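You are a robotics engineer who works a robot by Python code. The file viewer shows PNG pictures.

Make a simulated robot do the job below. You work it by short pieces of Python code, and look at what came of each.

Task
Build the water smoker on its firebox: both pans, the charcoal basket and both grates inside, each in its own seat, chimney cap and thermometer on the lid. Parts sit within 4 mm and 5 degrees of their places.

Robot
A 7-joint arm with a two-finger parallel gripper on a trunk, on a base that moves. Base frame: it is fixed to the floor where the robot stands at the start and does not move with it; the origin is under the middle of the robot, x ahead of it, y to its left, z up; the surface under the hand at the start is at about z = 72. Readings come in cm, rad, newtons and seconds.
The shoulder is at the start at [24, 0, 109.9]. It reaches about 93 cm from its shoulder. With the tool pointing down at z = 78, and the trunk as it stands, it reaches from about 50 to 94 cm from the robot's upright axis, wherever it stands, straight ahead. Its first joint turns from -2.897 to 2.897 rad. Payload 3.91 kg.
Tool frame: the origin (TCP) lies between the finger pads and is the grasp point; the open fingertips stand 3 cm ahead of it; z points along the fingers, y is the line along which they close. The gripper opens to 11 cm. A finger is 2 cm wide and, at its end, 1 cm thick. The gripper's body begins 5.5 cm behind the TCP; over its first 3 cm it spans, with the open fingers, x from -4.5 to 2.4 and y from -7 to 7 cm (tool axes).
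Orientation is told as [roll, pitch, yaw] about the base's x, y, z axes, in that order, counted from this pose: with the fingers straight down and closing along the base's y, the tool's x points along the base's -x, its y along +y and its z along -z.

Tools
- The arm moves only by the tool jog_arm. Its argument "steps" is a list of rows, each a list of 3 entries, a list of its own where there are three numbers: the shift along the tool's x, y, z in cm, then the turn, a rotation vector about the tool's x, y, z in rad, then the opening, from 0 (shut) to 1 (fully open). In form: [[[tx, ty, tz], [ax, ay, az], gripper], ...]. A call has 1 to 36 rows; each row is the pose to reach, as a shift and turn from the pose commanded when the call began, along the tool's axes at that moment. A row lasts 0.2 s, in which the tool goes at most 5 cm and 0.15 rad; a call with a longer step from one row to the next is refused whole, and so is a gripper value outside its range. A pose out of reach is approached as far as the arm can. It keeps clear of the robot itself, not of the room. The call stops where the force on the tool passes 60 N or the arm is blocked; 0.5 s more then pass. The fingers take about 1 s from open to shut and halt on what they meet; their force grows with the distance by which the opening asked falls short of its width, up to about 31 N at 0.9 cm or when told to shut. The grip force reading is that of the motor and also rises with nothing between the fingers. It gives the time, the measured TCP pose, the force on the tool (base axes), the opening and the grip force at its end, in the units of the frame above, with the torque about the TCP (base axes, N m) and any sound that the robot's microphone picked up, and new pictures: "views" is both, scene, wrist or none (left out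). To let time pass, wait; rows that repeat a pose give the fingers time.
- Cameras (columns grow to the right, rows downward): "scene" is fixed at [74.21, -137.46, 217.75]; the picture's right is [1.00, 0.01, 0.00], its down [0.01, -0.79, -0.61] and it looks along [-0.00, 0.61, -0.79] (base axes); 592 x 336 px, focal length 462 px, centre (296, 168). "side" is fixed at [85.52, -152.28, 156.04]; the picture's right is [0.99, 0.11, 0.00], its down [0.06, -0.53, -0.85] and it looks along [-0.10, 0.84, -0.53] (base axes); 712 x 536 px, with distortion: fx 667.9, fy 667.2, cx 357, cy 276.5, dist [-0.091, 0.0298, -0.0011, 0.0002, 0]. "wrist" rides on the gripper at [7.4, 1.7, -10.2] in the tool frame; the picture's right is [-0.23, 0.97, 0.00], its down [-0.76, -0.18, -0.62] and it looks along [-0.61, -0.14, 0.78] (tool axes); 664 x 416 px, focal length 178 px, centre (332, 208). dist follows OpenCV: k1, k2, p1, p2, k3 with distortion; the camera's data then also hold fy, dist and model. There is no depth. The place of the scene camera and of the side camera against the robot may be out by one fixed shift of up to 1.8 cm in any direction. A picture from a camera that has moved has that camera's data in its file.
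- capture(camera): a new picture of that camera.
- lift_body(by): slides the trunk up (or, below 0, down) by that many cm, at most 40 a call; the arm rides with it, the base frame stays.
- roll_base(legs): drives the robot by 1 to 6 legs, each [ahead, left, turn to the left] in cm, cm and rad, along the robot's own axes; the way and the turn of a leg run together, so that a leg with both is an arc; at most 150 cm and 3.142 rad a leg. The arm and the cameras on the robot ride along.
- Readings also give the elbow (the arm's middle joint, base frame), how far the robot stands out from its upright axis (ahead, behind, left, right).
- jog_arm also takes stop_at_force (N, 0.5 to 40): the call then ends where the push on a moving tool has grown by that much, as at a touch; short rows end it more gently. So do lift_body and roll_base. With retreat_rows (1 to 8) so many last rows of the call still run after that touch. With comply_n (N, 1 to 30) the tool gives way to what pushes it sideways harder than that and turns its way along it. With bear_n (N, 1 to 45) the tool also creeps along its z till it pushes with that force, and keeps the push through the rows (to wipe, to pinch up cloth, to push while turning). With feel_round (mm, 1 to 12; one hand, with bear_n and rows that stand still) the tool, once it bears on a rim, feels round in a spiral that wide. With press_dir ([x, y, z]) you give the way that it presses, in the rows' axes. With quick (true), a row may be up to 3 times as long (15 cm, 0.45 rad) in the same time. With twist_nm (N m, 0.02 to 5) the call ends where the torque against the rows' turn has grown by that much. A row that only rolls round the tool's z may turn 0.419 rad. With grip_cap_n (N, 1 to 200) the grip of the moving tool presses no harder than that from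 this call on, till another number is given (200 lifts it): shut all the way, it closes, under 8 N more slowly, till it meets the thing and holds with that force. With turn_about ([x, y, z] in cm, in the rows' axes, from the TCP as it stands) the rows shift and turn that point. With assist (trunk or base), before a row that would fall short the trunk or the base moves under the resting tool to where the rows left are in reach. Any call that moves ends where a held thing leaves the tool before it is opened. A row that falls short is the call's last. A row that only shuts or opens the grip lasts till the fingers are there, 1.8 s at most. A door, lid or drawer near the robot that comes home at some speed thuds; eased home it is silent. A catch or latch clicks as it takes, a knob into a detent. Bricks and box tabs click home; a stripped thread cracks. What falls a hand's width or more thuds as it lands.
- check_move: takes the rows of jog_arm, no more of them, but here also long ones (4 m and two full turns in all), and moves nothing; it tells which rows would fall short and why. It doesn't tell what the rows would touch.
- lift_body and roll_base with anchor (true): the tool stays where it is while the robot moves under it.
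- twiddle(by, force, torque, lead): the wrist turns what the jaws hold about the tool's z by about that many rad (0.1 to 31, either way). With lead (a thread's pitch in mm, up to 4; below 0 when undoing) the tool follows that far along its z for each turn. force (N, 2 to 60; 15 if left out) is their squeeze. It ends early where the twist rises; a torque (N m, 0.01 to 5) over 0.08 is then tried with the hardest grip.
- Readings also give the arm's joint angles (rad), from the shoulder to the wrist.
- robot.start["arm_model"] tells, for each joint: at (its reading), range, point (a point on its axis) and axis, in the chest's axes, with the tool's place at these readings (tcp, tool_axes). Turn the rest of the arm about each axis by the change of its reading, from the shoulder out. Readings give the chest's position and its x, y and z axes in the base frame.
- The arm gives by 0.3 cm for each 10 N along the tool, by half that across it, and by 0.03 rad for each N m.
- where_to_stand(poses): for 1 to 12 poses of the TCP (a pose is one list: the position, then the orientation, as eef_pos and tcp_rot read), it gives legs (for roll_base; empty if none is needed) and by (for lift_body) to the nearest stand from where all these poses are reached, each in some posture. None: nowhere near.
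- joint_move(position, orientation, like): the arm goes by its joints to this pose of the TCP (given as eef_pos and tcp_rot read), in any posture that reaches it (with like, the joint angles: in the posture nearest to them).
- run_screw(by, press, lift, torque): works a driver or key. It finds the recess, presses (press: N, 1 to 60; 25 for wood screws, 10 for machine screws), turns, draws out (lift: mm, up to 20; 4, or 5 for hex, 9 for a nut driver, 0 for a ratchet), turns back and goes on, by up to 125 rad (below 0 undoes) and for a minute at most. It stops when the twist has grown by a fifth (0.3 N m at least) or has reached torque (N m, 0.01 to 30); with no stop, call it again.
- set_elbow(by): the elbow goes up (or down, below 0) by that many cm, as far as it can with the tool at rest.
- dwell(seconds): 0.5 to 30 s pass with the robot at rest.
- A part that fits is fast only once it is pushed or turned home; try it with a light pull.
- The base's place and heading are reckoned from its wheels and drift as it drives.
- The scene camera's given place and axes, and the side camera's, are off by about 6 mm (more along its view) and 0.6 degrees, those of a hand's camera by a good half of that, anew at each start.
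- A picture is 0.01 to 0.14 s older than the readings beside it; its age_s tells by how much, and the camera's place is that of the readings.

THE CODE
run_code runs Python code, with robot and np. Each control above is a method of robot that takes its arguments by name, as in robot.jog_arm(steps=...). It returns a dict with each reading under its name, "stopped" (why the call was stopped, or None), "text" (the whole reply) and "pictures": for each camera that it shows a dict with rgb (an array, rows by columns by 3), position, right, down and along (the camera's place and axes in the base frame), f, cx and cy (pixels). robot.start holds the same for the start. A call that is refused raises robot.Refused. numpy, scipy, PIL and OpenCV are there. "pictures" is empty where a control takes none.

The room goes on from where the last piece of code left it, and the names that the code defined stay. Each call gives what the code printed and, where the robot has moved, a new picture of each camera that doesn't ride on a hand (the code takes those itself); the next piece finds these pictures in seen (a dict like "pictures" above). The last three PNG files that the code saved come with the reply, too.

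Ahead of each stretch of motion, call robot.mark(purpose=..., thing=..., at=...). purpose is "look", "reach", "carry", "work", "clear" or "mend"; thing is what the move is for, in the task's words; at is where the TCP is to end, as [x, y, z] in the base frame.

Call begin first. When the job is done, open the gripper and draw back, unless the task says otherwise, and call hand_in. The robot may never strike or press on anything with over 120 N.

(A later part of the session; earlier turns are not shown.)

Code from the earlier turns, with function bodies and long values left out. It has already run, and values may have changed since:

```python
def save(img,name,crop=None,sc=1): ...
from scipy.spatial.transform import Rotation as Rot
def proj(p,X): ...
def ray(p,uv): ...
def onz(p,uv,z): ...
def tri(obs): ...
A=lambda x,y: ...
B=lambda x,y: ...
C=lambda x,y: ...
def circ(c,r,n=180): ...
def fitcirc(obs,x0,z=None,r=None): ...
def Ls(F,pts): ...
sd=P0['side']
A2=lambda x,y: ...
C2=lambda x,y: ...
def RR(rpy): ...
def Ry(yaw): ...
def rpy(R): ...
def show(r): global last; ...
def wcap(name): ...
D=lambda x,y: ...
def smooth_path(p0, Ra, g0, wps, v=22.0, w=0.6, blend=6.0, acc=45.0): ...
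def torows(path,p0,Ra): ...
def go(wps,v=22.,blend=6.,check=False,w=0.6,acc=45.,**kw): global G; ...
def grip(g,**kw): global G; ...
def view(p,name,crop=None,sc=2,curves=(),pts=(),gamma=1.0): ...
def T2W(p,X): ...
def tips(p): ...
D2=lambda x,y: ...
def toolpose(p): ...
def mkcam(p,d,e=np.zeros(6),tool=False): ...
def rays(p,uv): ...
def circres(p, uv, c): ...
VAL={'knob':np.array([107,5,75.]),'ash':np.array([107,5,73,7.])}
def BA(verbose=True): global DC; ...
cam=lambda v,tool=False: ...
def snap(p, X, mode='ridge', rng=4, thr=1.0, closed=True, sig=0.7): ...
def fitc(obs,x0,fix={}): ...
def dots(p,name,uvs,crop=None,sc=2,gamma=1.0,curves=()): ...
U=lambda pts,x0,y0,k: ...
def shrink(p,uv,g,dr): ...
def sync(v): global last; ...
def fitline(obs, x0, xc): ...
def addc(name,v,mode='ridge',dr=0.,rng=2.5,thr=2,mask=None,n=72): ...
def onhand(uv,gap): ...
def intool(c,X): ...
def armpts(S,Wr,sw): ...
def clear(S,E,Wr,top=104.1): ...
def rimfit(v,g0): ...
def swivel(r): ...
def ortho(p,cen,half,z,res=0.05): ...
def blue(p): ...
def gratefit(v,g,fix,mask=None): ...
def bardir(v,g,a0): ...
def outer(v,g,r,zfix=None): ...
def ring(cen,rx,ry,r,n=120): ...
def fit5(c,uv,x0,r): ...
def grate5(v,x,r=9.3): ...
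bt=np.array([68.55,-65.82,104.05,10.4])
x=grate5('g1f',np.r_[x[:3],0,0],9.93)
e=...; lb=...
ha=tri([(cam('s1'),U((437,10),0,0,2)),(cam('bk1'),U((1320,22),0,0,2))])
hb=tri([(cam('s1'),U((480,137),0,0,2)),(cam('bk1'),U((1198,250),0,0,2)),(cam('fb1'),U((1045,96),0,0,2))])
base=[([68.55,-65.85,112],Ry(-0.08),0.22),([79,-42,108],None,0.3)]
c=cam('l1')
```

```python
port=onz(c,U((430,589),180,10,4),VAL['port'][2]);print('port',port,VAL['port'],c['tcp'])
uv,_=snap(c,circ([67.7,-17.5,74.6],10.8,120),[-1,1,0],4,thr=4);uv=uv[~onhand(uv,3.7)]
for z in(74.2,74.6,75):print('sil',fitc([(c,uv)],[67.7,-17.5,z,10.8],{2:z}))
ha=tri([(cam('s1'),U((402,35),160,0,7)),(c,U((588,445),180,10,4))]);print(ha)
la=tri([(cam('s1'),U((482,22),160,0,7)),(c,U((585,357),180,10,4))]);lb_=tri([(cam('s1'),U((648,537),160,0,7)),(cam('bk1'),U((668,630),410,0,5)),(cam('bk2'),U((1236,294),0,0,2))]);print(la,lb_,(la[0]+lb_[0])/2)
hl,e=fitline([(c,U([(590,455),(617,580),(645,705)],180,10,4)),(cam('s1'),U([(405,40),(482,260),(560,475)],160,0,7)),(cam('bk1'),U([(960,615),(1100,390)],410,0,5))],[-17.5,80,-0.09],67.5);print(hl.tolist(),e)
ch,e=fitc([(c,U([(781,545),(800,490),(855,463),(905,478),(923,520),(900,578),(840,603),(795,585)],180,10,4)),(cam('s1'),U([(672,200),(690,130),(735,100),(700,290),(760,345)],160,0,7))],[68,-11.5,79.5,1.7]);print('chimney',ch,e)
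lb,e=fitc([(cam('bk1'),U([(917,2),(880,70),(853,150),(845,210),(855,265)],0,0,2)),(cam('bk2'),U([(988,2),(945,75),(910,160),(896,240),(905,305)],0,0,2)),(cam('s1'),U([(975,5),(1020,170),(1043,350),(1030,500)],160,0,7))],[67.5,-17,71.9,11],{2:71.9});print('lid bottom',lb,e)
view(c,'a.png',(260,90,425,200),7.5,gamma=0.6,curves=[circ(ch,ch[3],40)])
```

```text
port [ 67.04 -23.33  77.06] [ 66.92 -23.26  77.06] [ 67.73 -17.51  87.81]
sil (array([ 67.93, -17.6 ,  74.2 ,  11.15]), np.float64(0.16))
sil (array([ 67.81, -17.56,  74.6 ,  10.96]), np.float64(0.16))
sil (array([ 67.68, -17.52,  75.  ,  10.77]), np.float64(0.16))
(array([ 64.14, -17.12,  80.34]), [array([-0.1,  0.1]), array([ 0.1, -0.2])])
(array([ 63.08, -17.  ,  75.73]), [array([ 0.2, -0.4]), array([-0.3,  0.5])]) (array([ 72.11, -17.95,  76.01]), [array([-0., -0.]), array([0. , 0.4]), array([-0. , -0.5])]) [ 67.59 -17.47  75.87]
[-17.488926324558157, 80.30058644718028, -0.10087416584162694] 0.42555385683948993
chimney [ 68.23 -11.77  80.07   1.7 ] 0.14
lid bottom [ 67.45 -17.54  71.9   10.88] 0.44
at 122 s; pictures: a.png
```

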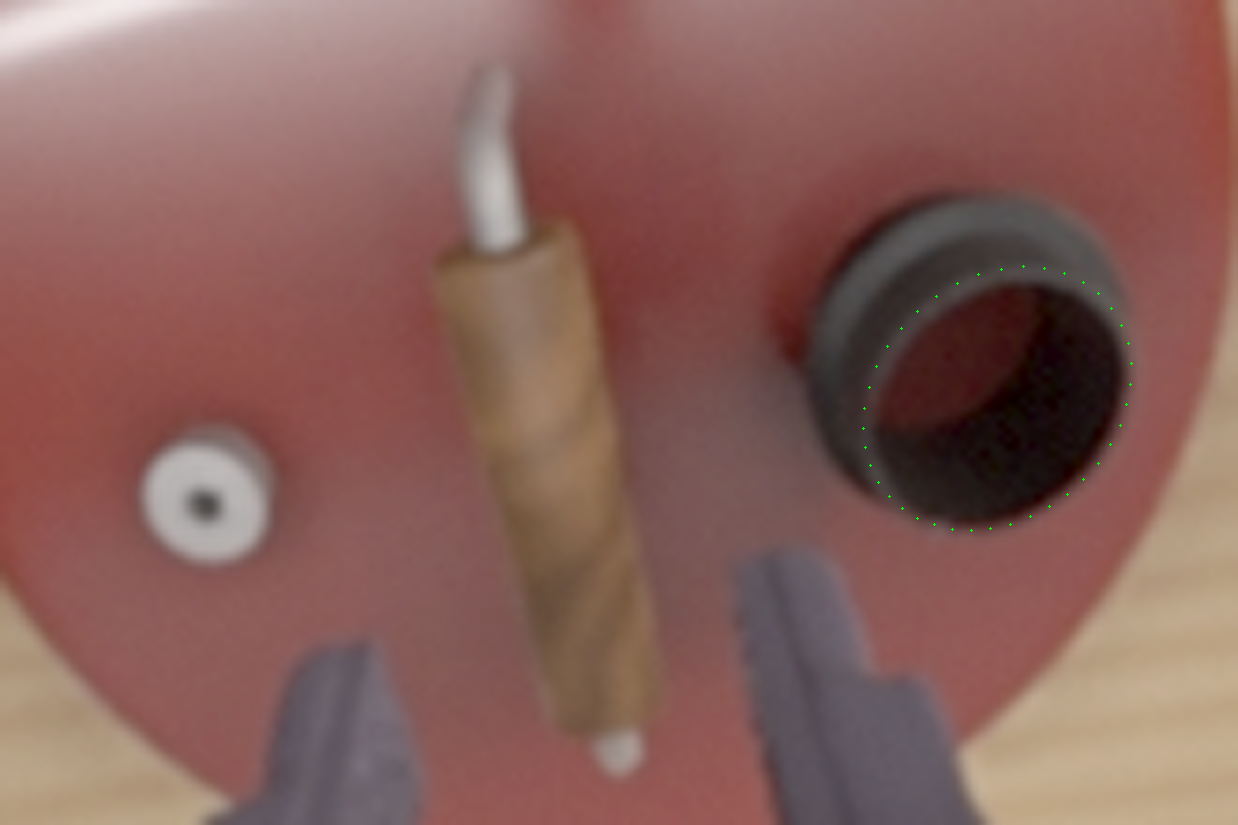

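```python
lc=np.array([67.63,-17.54]);sync('l1')
r=go([([lc[0],lc[1],81.1],Ry(-0.10),0.31)],v=9)
r=grip(0)
p=wcap('l2');c=cam('l2');sync('l2');print(c['tcp'],rpy(c['R'])*100)
LP=[([lc[0],lc[1],90],None,0),([78,-36,117.5],None,0),([68.57,-65.83,117.5],Ry(-0.085),0),([68.57,-65.83,114.8],None,0)]
go(LP,check=True,blend=4,v=18)
view(c,'a.png',(150,0,520,260),3.5,curves=[circ([lc[0],lc[1],75],10.77),circ(ch,ch[3],40)],pts=[port])
```

```text
{'stopped': None, 't': 123.5, 'eef_pos': [67.67, -17.56, 81.18], 'tcp_rot': [-0.005, 0.001, -0.098], 'ft_force': [0.1, -0.5, 0.2], 'wrist_torque': [0.02, 0.01, 0.03], 'finger_gap': 3.4, 'gripper_force': 0.1, 'elbow': [33.18, -7.35, 107.02], 'joint angles': [-2.042, 1.361, 1.955, 2.356, 1.99, 1.459, 2.866], 'chest position': [36.39, -40.12, 115.97]}
["joints allow a turn about the tool's z of: [0.175, 0.0]"]
{'stopped': None, 't': 124.4, 'eef_pos': [67.67, -17.58, 81.16], 'tcp_rot': [-0.003, 0.001, -0.098], 'ft_force': [-0.3, -0.5, 0.0], 'wrist_torque': [-0.04, 0.02, 0.03], 'finger_gap': 1.77, 'gripper_force': 31.4, 'elbow': [33.18, -7.35, 107.02], 'joint angles': [-2.042, 1.361, 1.957, 2.356, 1.99, 1.459, 2.866], 'chest position': [36.4, -40.12, 115.97]}
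['mean force: [0.07, -0.09, -0.01]', "joints allow a turn about the tool's z of: [0.175, 0.0]"]
[ 67.59 -17.48  81.16] [-0.27  0.18 -9.83]
24 every row is in reach
at 124 s; pictures: scene, side, a.png
```

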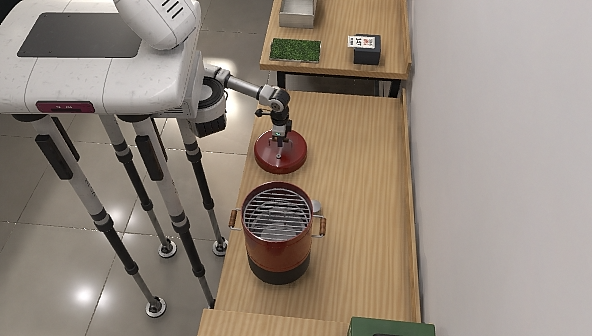

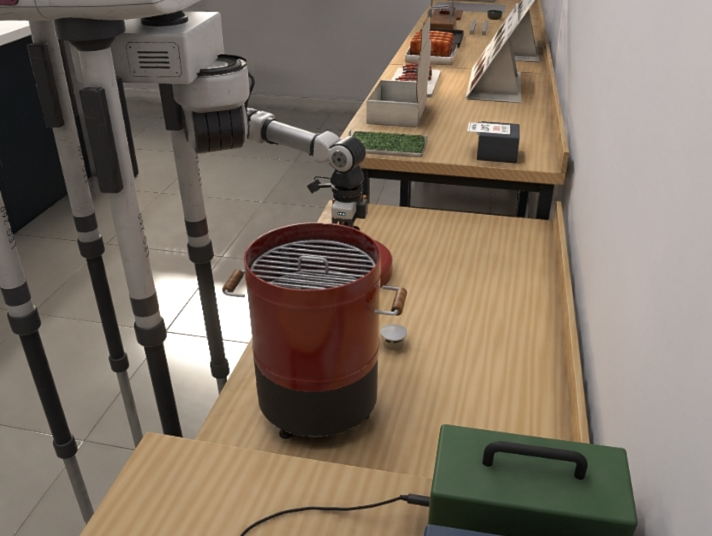

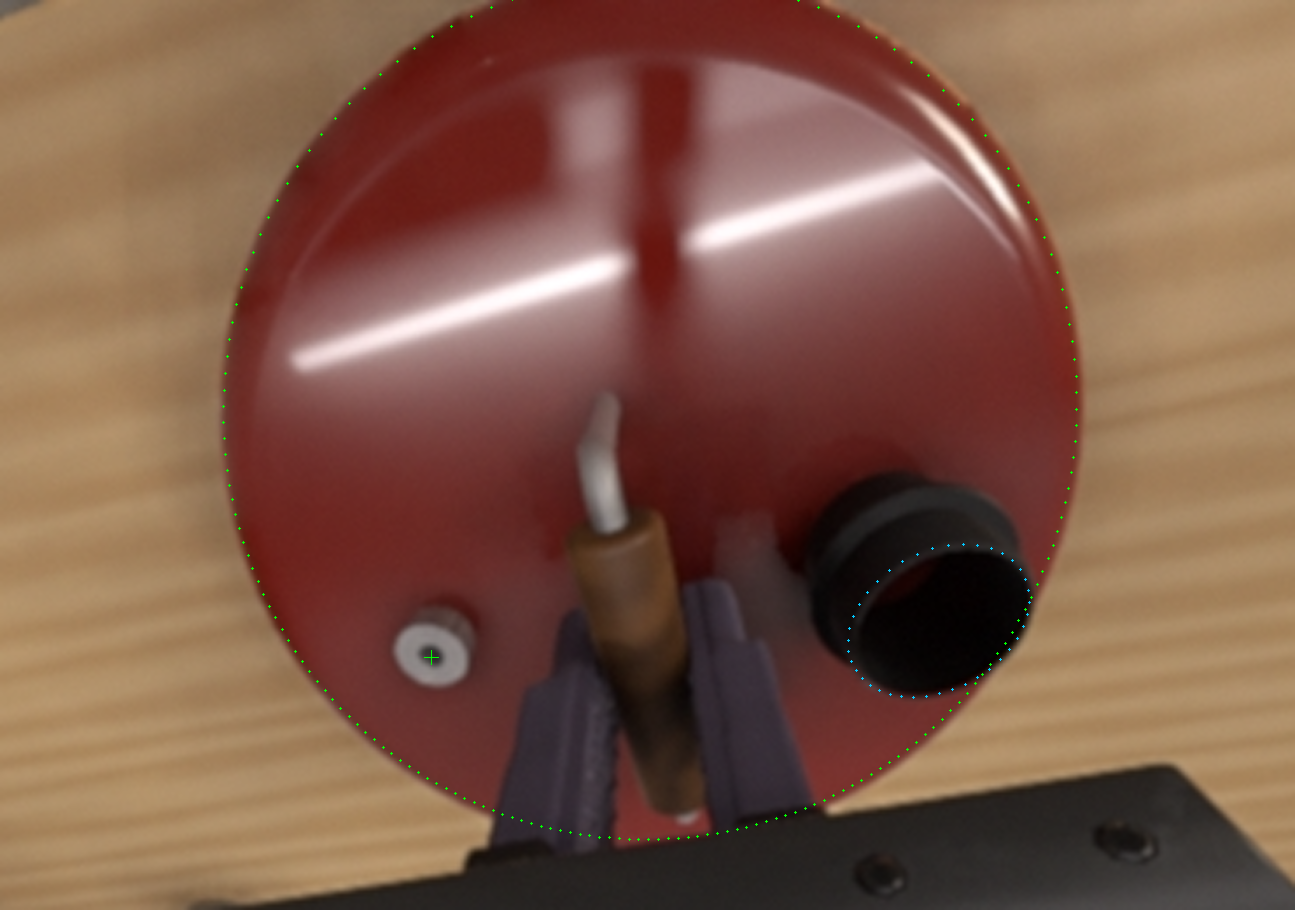

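```python
cl=cam('l2');ol=intool(cl,[lc[0],lc[1],71.85])[0];print(ol)
Rl=Rot.from_rotvec([0,0,0.02]).as_matrix()@cl['R'];t=bt[:2]+[0.03,0]-(Rl@ol)[:2];print(t)
robot.mark(purpose='carry',thing='lid',at=[t[0],t[1],112])
r=go([([lc[0],lc[1],90],None,0),([78,-36,117.5],None,0),([t[0],t[1],117.5],Rl,0),([t[0],t[1],114.8],None,0)],blend=4,v=18,acc=30)
p=wcap('l3');c=cam('l3');print(T2W(c,ol),rpy(c['R'])*100)
LC=[intool(cl,x) for x in [circ([lc[0],lc[1],75],10.77),circ(ch,ch[3],40),circ(port,0.25,10)]]
view(c,'a.png',None,2,curves=[T2W(c,x) for x in LC])
q=robot.capture(camera='side')['pictures']['side'];view(q,'b.png',(225,190,405,330),7,gamma=0.7)
q=robot.capture(camera='scene')['pictures']['scene'];view(q,'c.png',(230,165,330,265),11,gamma=0.7)
```

```text
[-0.07 -0.04  9.31]
[ 68.54 -65.76]
{'stopped': None, 't': 129.9, 'eef_pos': [68.38, -66.02, 114.6], 'tcp_rot': [-0.003, 0.001, -0.08], 'ft_force': [0.5, -0.1, -6.3], 'wrist_torque': [-0.05, 0.01, -0.02], 'finger_gap': 1.77, 'gripper_force': 30.8, 'elbow': [78.52, -31.63, 130.72], 'joint angles': [-0.356, 1.951, 1.169, 2.197, 1.03, 1.646, 1.288], 'chest position': [36.42, -40.14, 116.01]}
["joints allow a turn about the tool's z of: [1.92, -4.363]"]
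[[ 68.47 -66.05 105.32]] [-0.08  0.15 -8.  ]
at 130 s; pictures: scene, side, a.png, b.png, c.png
```

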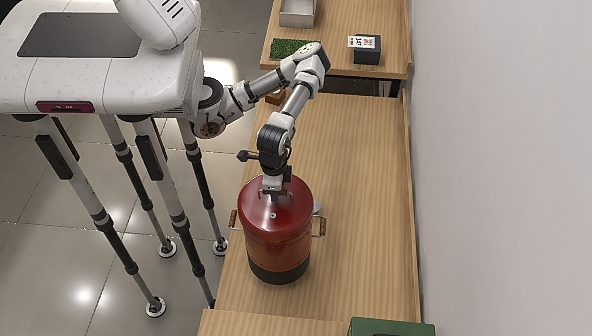

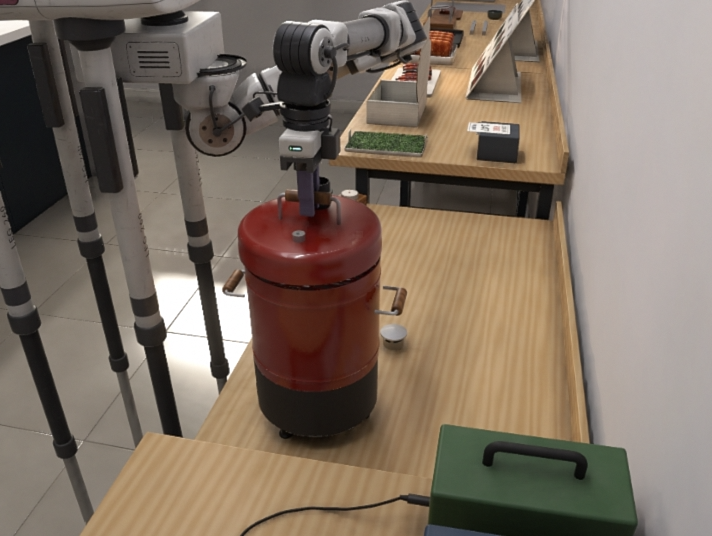

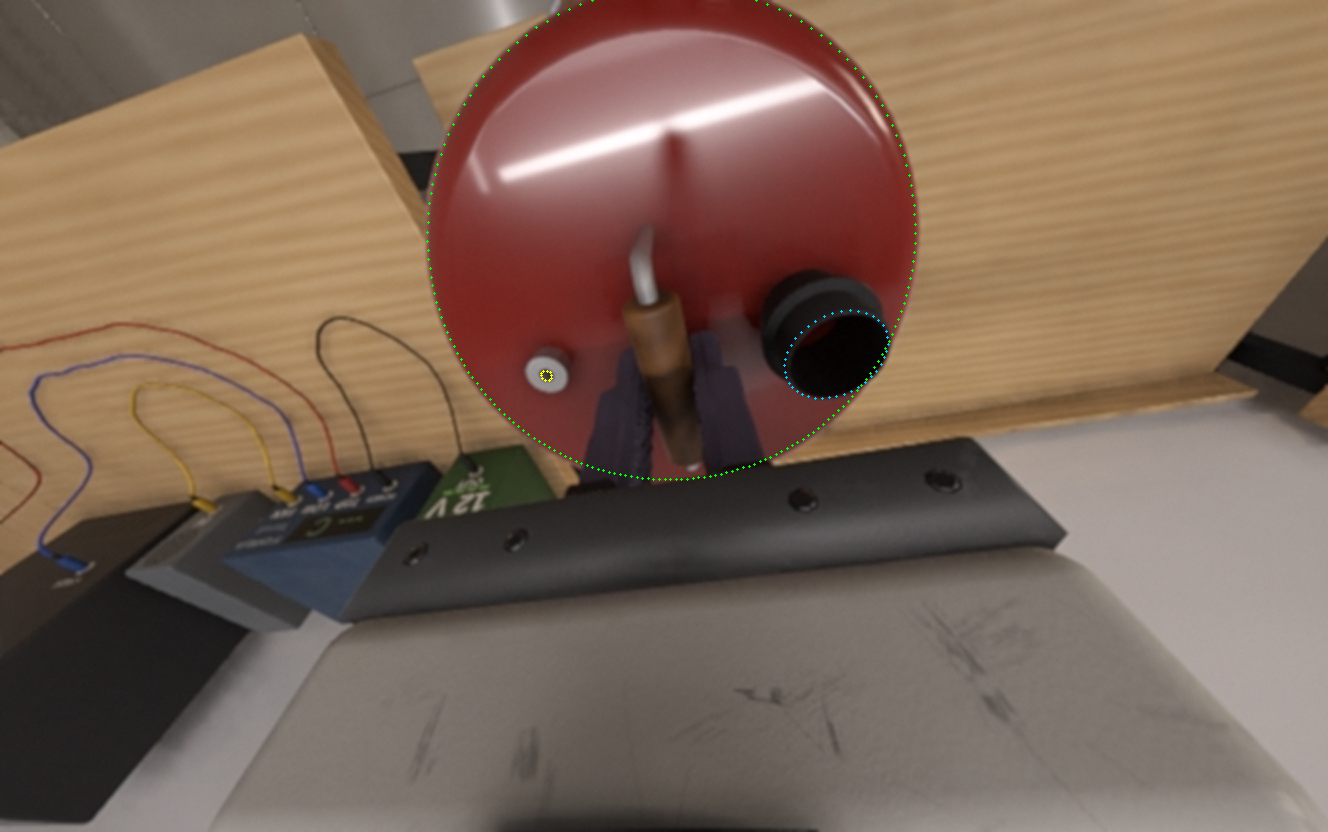

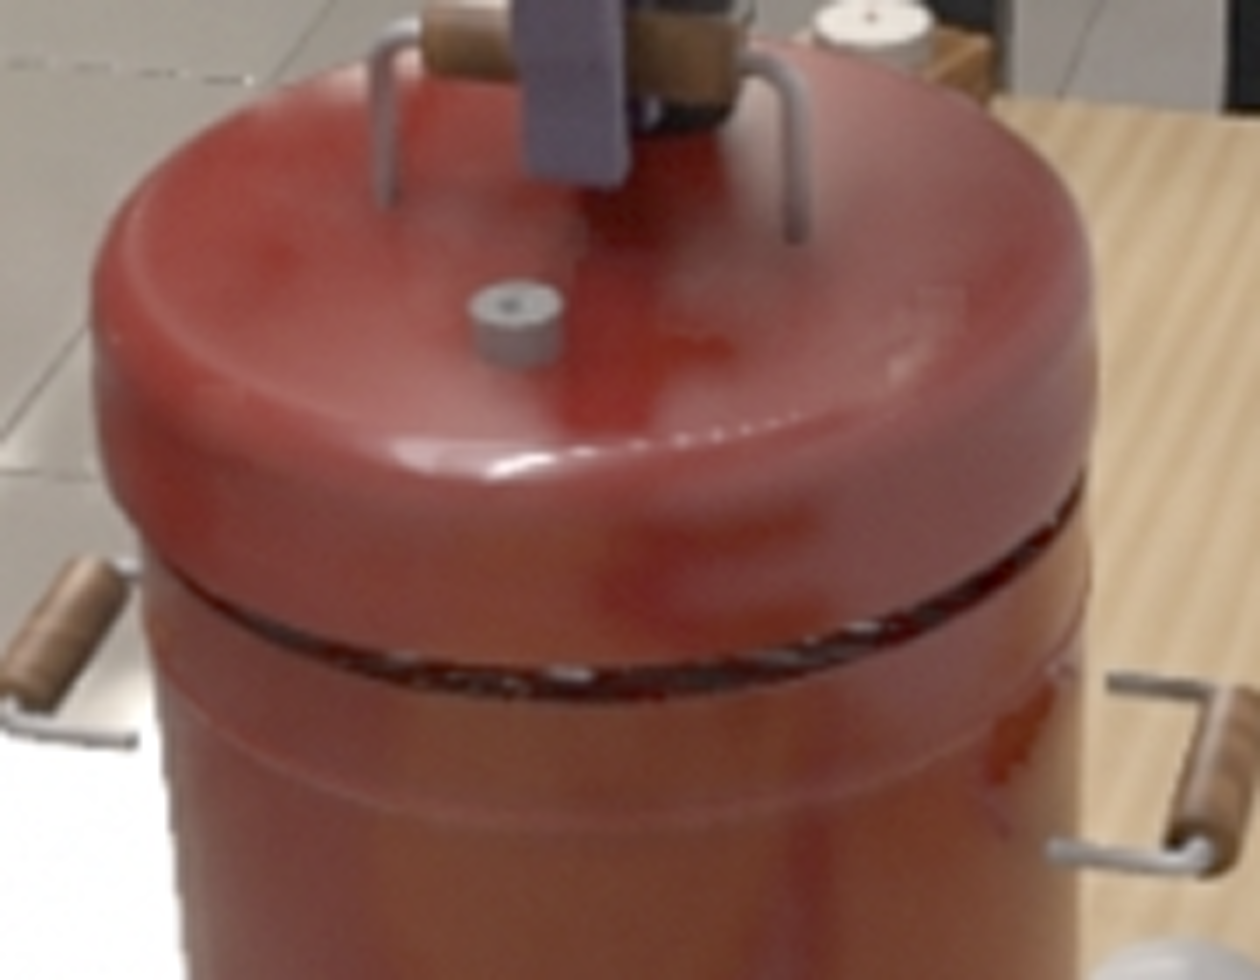

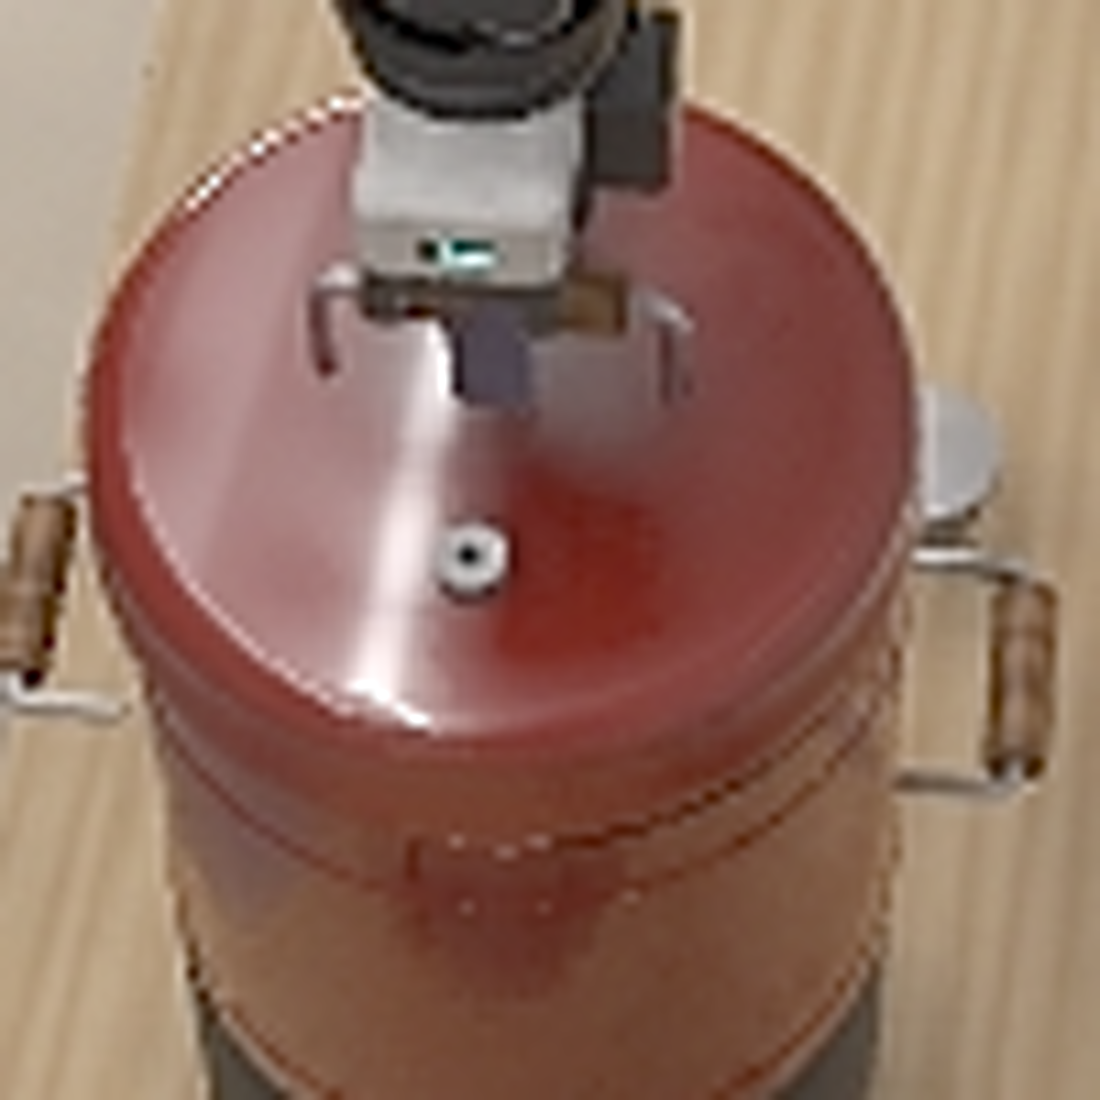

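```python
sync('l3');t=c['tcp']+[0.15,0.2,-0.85]
r=go([(t,Rl,0)],v=1.5,acc=10)
p=wcap('l4');c=cam('l4');print(T2W(c,ol),rpy(c['R'])*100)
def avgcap(name,n=4):
    qs=[robot.capture(camera=name)['pictures'][name] for _ in range(n)];q=dict(qs[0]);q['rgb']=np.mean([a['rgb'] for a in qs],0).round().astype(np.uint8);return q
def silh(q,cen,zs,r):
    out=[]
    d=cen[:2]-q['position'][:2];L=np.linalg.norm(d);d=d/L;n=np.array([d[1],-d[0]])
    for sg in(-1,1):
        a=np.arcsin(r/L);pt=cen[:2]+r*(sg*n*np.cos(a)-d*np.sin(a));X=np.array([[*pt,z] for z in zs])
        uv,_=snap(q,X,[sg*-1,sg*1,0] ,6,thr=1,closed=False)
        if len(uv)<len(zs)/2: uv,_=snap(q,X,[sg*1,sg*-1,0],6,thr=1,closed=False)
        v=[]
        for u in uv:
            o_,dd=ray(q,u);dd=dd[:2]/np.linalg.norm(dd[:2]);v.append((o_[:2]-cen[:2])@np.array([dd[1],-dd[0]]))
        out.append(np.median(v))
    return np.round([(out[0]+out[1])/2,(out[1]-out[0])/2],3)
q=avgcap('side')
print('barrel',silh(q,bt,np.linspace(102,104,10),10.4),silh(q,bt,np.linspace(99,101,10),10.4),'lid',silh(q,bt,np.linspace(106.2,107.6,10),10.8))
view(q,'b.png',(225,190,405,330),7,gamma=0.7,curves=[circ(bt,10.4)])
```

```text
{'stopped': None, 't': 130.9, 'eef_pos': [68.51, -65.93, 113.82], 'tcp_rot': [-0.003, 0.001, -0.073], 'ft_force': [0.5, 0.7, -5.9], 'wrist_torque': [-0.02, -0.02, 0.0], 'finger_gap': 1.77, 'gripper_force': 31.0, 'elbow': [78.21, -31.02, 130.47], 'joint angles': [-0.361, 1.943, 1.185, 2.211, 1.045, 1.632, 1.279], 'chest position': [36.43, -40.14, 116.0]}
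["joints allow a turn about the tool's z of: [1.92, -4.363]"]
[[ 68.56 -65.89 104.55]] [-0.34  0.25 -7.17]
barrel [-0.15 10.74] [-0.16 10.52] lid [ 0.06 10.74]
at 131 s; pictures: scene, side, b.png
```

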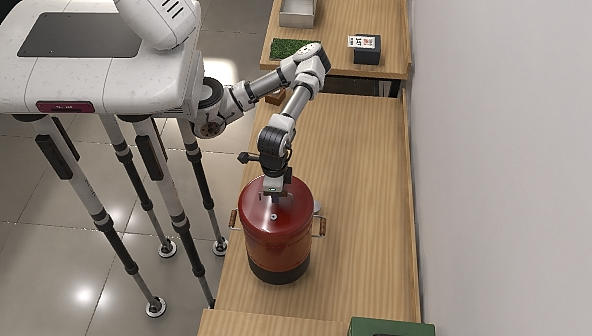

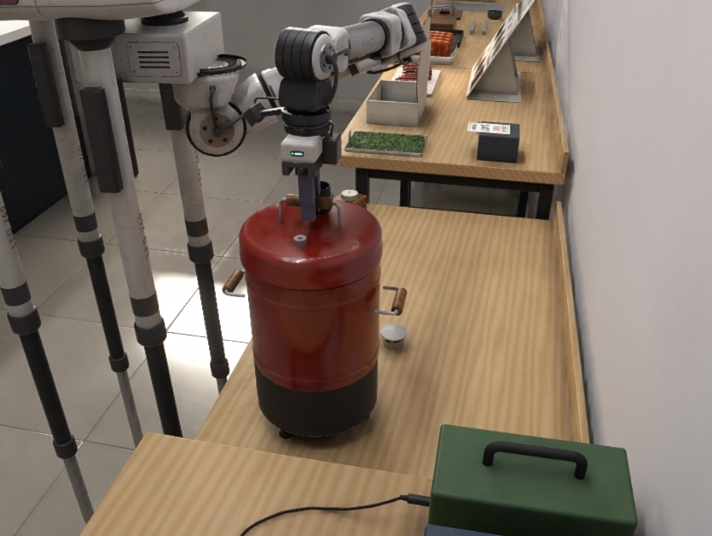

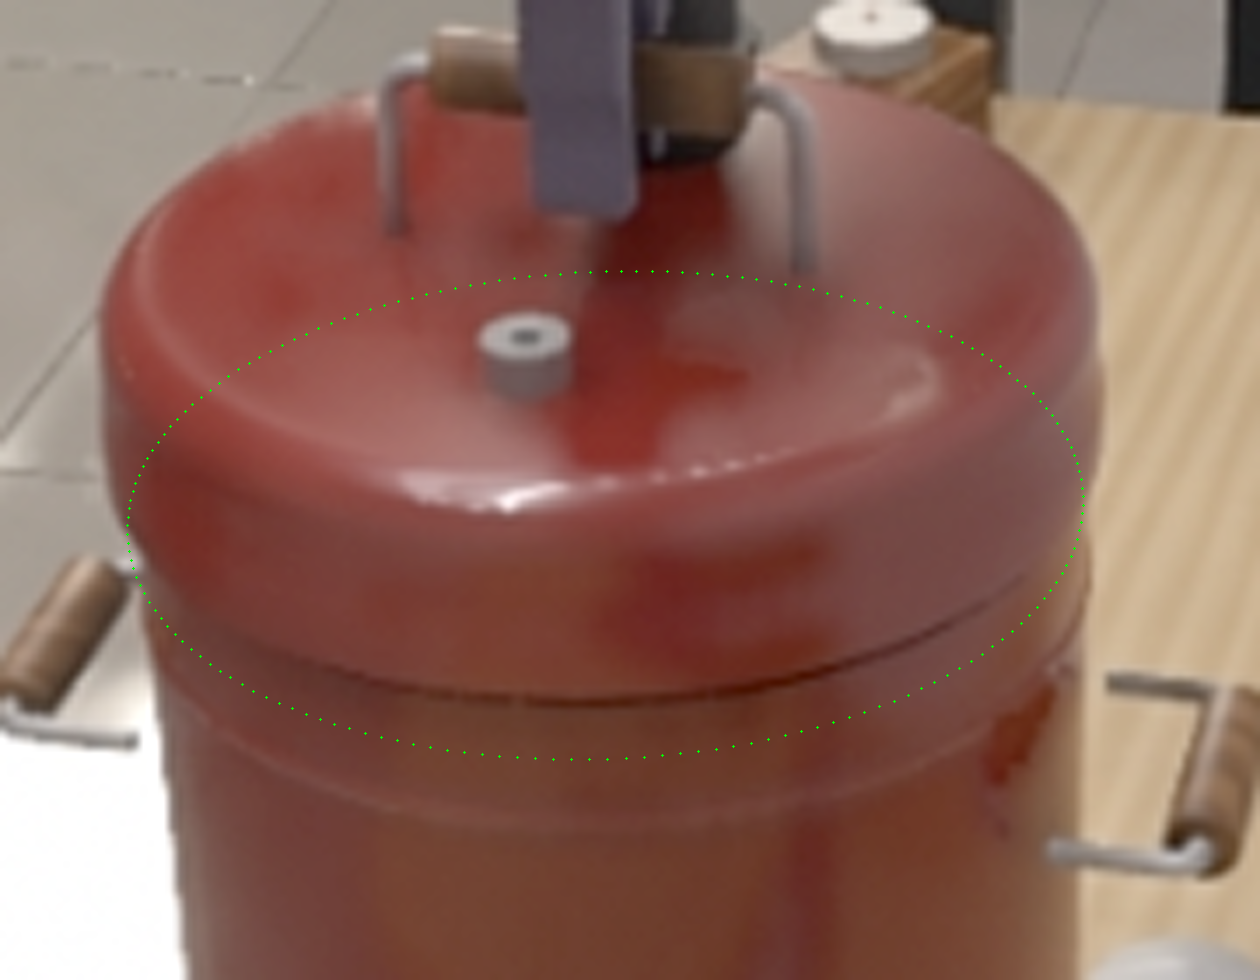

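```python
im=q['rgb'].astype(float)
for yy in list(range(238,268,3))+list(range(278,286,3))+list(range(300,360,8)):
    out=[]
    for (a,b_,sg) in((232,262,-1),(372,392,1)):
        pr=im[yy,a:b_,1];gr=np.gradient(pr)*sg;k=np.argmax(gr[1:-1])+1;dx=(gr[k-1]-gr[k+1])/(2*(gr[k-1]-2*gr[k]+gr[k+1]))
        o_,dd=ray(q,(a+k+dx+.5,yy+.5));dd=dd[:2]/np.linalg.norm(dd[:2]);out.append((o_[:2]-bt[:2])@np.array([dd[1],-dd[0]]))
    print(yy,np.round(out,2),round((out[0]+out[1])/2,2),round((out[1]-out[0])/2,2))
```

```text
238 [-10.57  10.59] 0.01 10.58
241 [-10.59  10.68] 0.05 10.63
244 [-10.59  10.77] 0.09 10.68
247 [-10.64  10.78] 0.07 10.71
250 [-10.69  10.77] 0.04 10.73
253 [-10.72  10.75] 0.02 10.73
256 [-10.7   10.67] -0.02 10.68
259 [-10.7   10.54] -0.08 10.62
262 [-10.62  10.44] -0.09 10.53
265 [-10.48  10.46] -0.01 10.47
278 [-10.27  10.47] 0.1 10.37
281 [-10.2   10.39] 0.09 10.29
284 [-10.17  10.49] 0.16 10.33
300 [-10.18  10.47] 0.15 10.32
308 [-10.16  10.48] 0.16 10.32
316 [-10.17  10.49] 0.16 10.33
324 [-10.18  10.52] 0.17 10.35
332 [-10.19  10.54] 0.17 10.36
340 [-10.46  10.62] 0.08 10.54
348 [-11.41  10.54] -0.43 10.97
356 [-10.28  10.42] 0.07 10.35
at 131 s; pictures: none, as the robot has not moved
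```

```python
sync('l4');t=c['tcp']+[0.08,0.06,0]
r=go([([t[0],t[1],113.7],Rl,0),([t[0],t[1],111.0],None,0)],v=1.2,acc=10,blend=0.05,stop_at_force=7)
p=wcap('l5');c=cam('l5');print(T2W(c,ol),rpy(c['R'])*100)
view(c,'a.png',None,2,curves=[T2W(c,x) for x in LC])
q=avgcap('side');view(q,'b.png',(225,190,405,330),7,gamma=0.7)
```

```text
{'stopped': "stopped in row 10: the force on the tool changed by as much as was asked; the commanded pose now lies on the row's line, as far along as the tool got", 't': 133.4, 'eef_pos': [68.73, -65.78, 112.31], 'tcp_rot': [-0.004, 0.001, -0.081], 'ft_force': [0.1, -0.7, -3.8], 'wrist_torque': [-0.07, -0.08, 0.08], 'finger_gap': 1.77, 'gripper_force': 31.0, 'elbow': [78.87, -31.3, 129.46], 'joint angles': [-0.365, 1.922, 1.216, 2.234, 1.079, 1.613, 1.283], 'chest position': [36.41, -40.13, 116.0]}
["joints allow a turn about the tool's z of: [1.745, -4.363]", "stopped in row 10: the force on the tool changed by as much as was asked; the commanded pose now lies on the row's line, as far along as the tool got"]
[[ 68.73 -65.77 102.99]] [-0.41  0.21 -8.08]
at 133 s; pictures: scene, side, a.png, b.png
```

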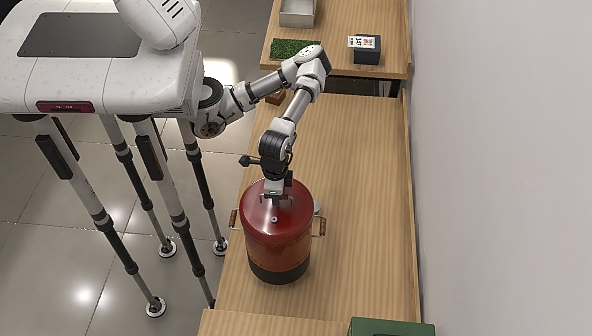

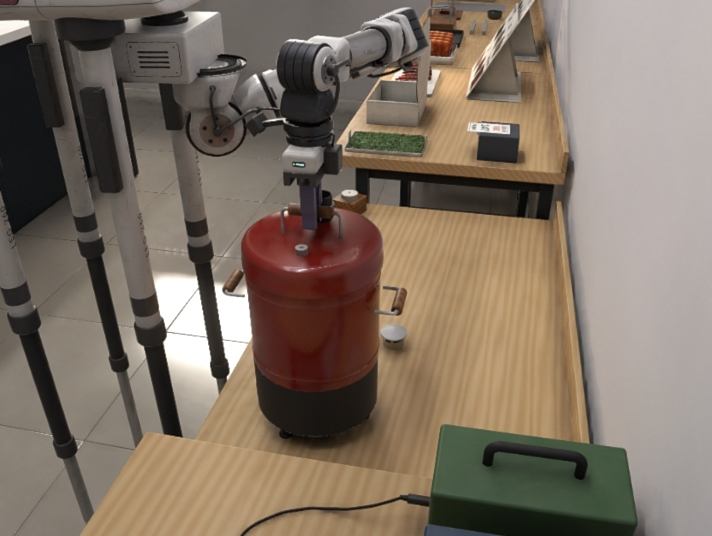

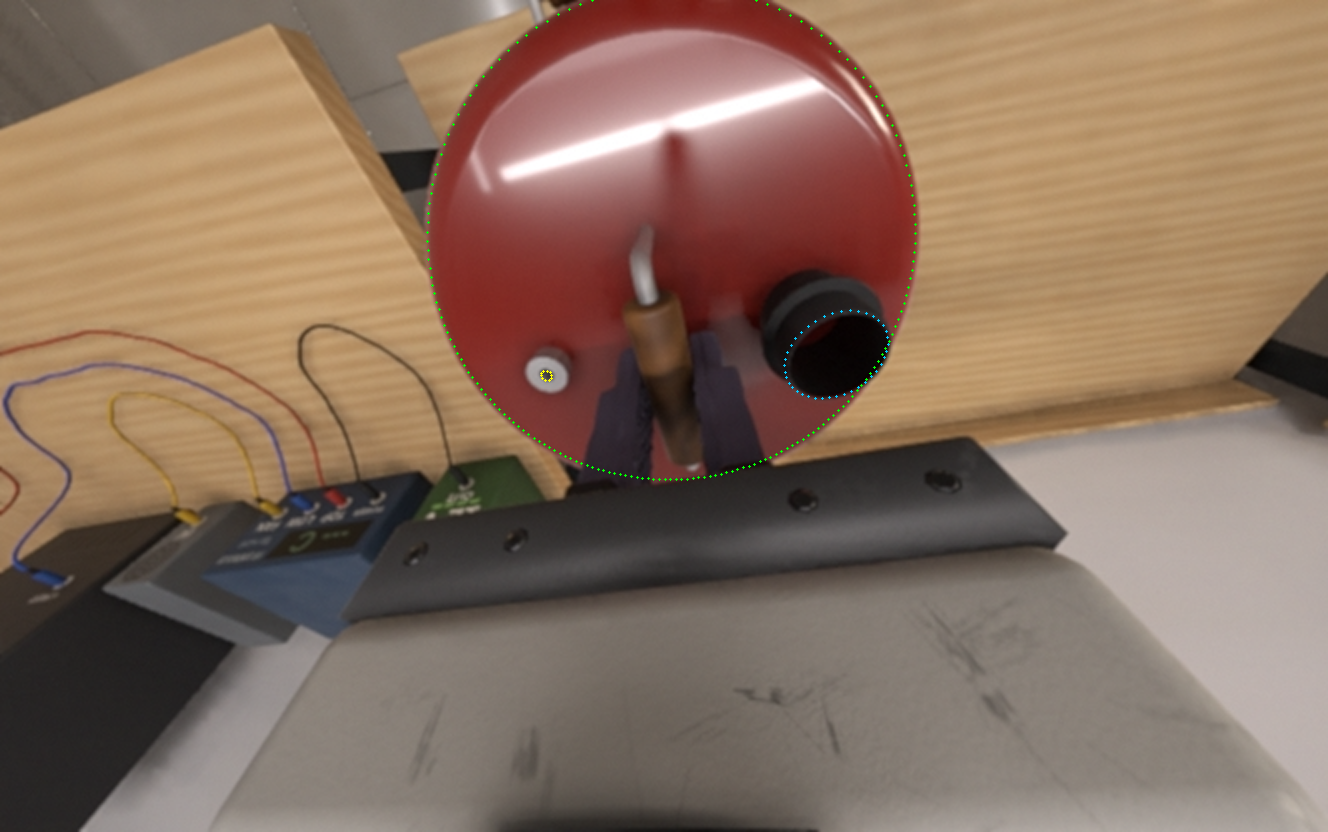

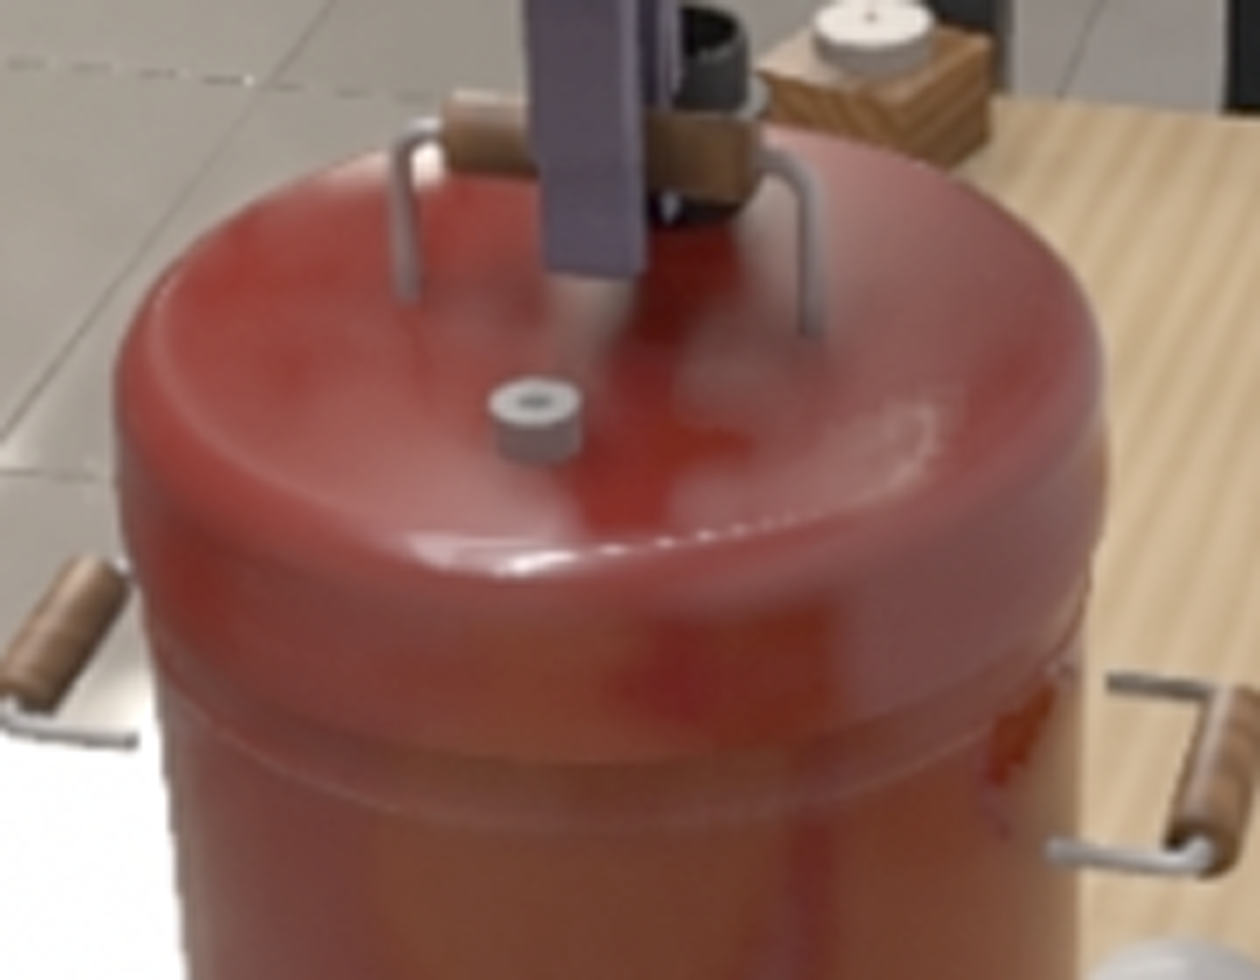

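```python
sync('l5');t=c['tcp']+[-0.03,0,-0.6]
robot.mark(purpose='work',thing='lid',at=[t[0],t[1],112.2])
r=go([(t,None,0)],v=0.8,acc=10,stop_at_force=15)
p=wcap('l6');c=cam('l6');print(T2W(c,ol),rpy(c['R'])*100)
view(cam('g2a'),'a.png',(555,15,664,100),10,gamma=0.8)
view(cam('bk4'),'b.png',(465,145,535,200),14,gamma=0.8)
view(sd,'c.png',(372,317,416,357),22,gamma=0.8)
```

```text
{'stopped': "stopped in row 5: the force on the tool changed by as much as was asked; the commanded pose now lies on the row's line, as far along as the tool got", 't': 135.2, 'eef_pos': [68.75, -65.78, 112.31], 'tcp_rot': [-0.004, 0.001, -0.081], 'ft_force': [0.0, 0.2, -5.1], 'wrist_torque': [-0.09, 0.03, -0.01], 'finger_gap': 1.77, 'gripper_force': 31.5, 'elbow': [78.59, -31.1, 129.66], 'joint angles': [-0.365, 1.92, 1.216, 2.234, 1.08, 1.613, 1.285], 'chest position': [36.41, -40.13, 115.99]}
["joints allow a turn about the tool's z of: [1.745, -4.363]", "stopped in row 5: the force on the tool changed by as much as was asked; the commanded pose now lies on the row's line, as far along as the tool got"]
[[ 68.75 -65.77 102.99]] [-0.43  0.22 -8.07]
at 135 s; pictures: scene, side, a.png, b.png, c.png
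```

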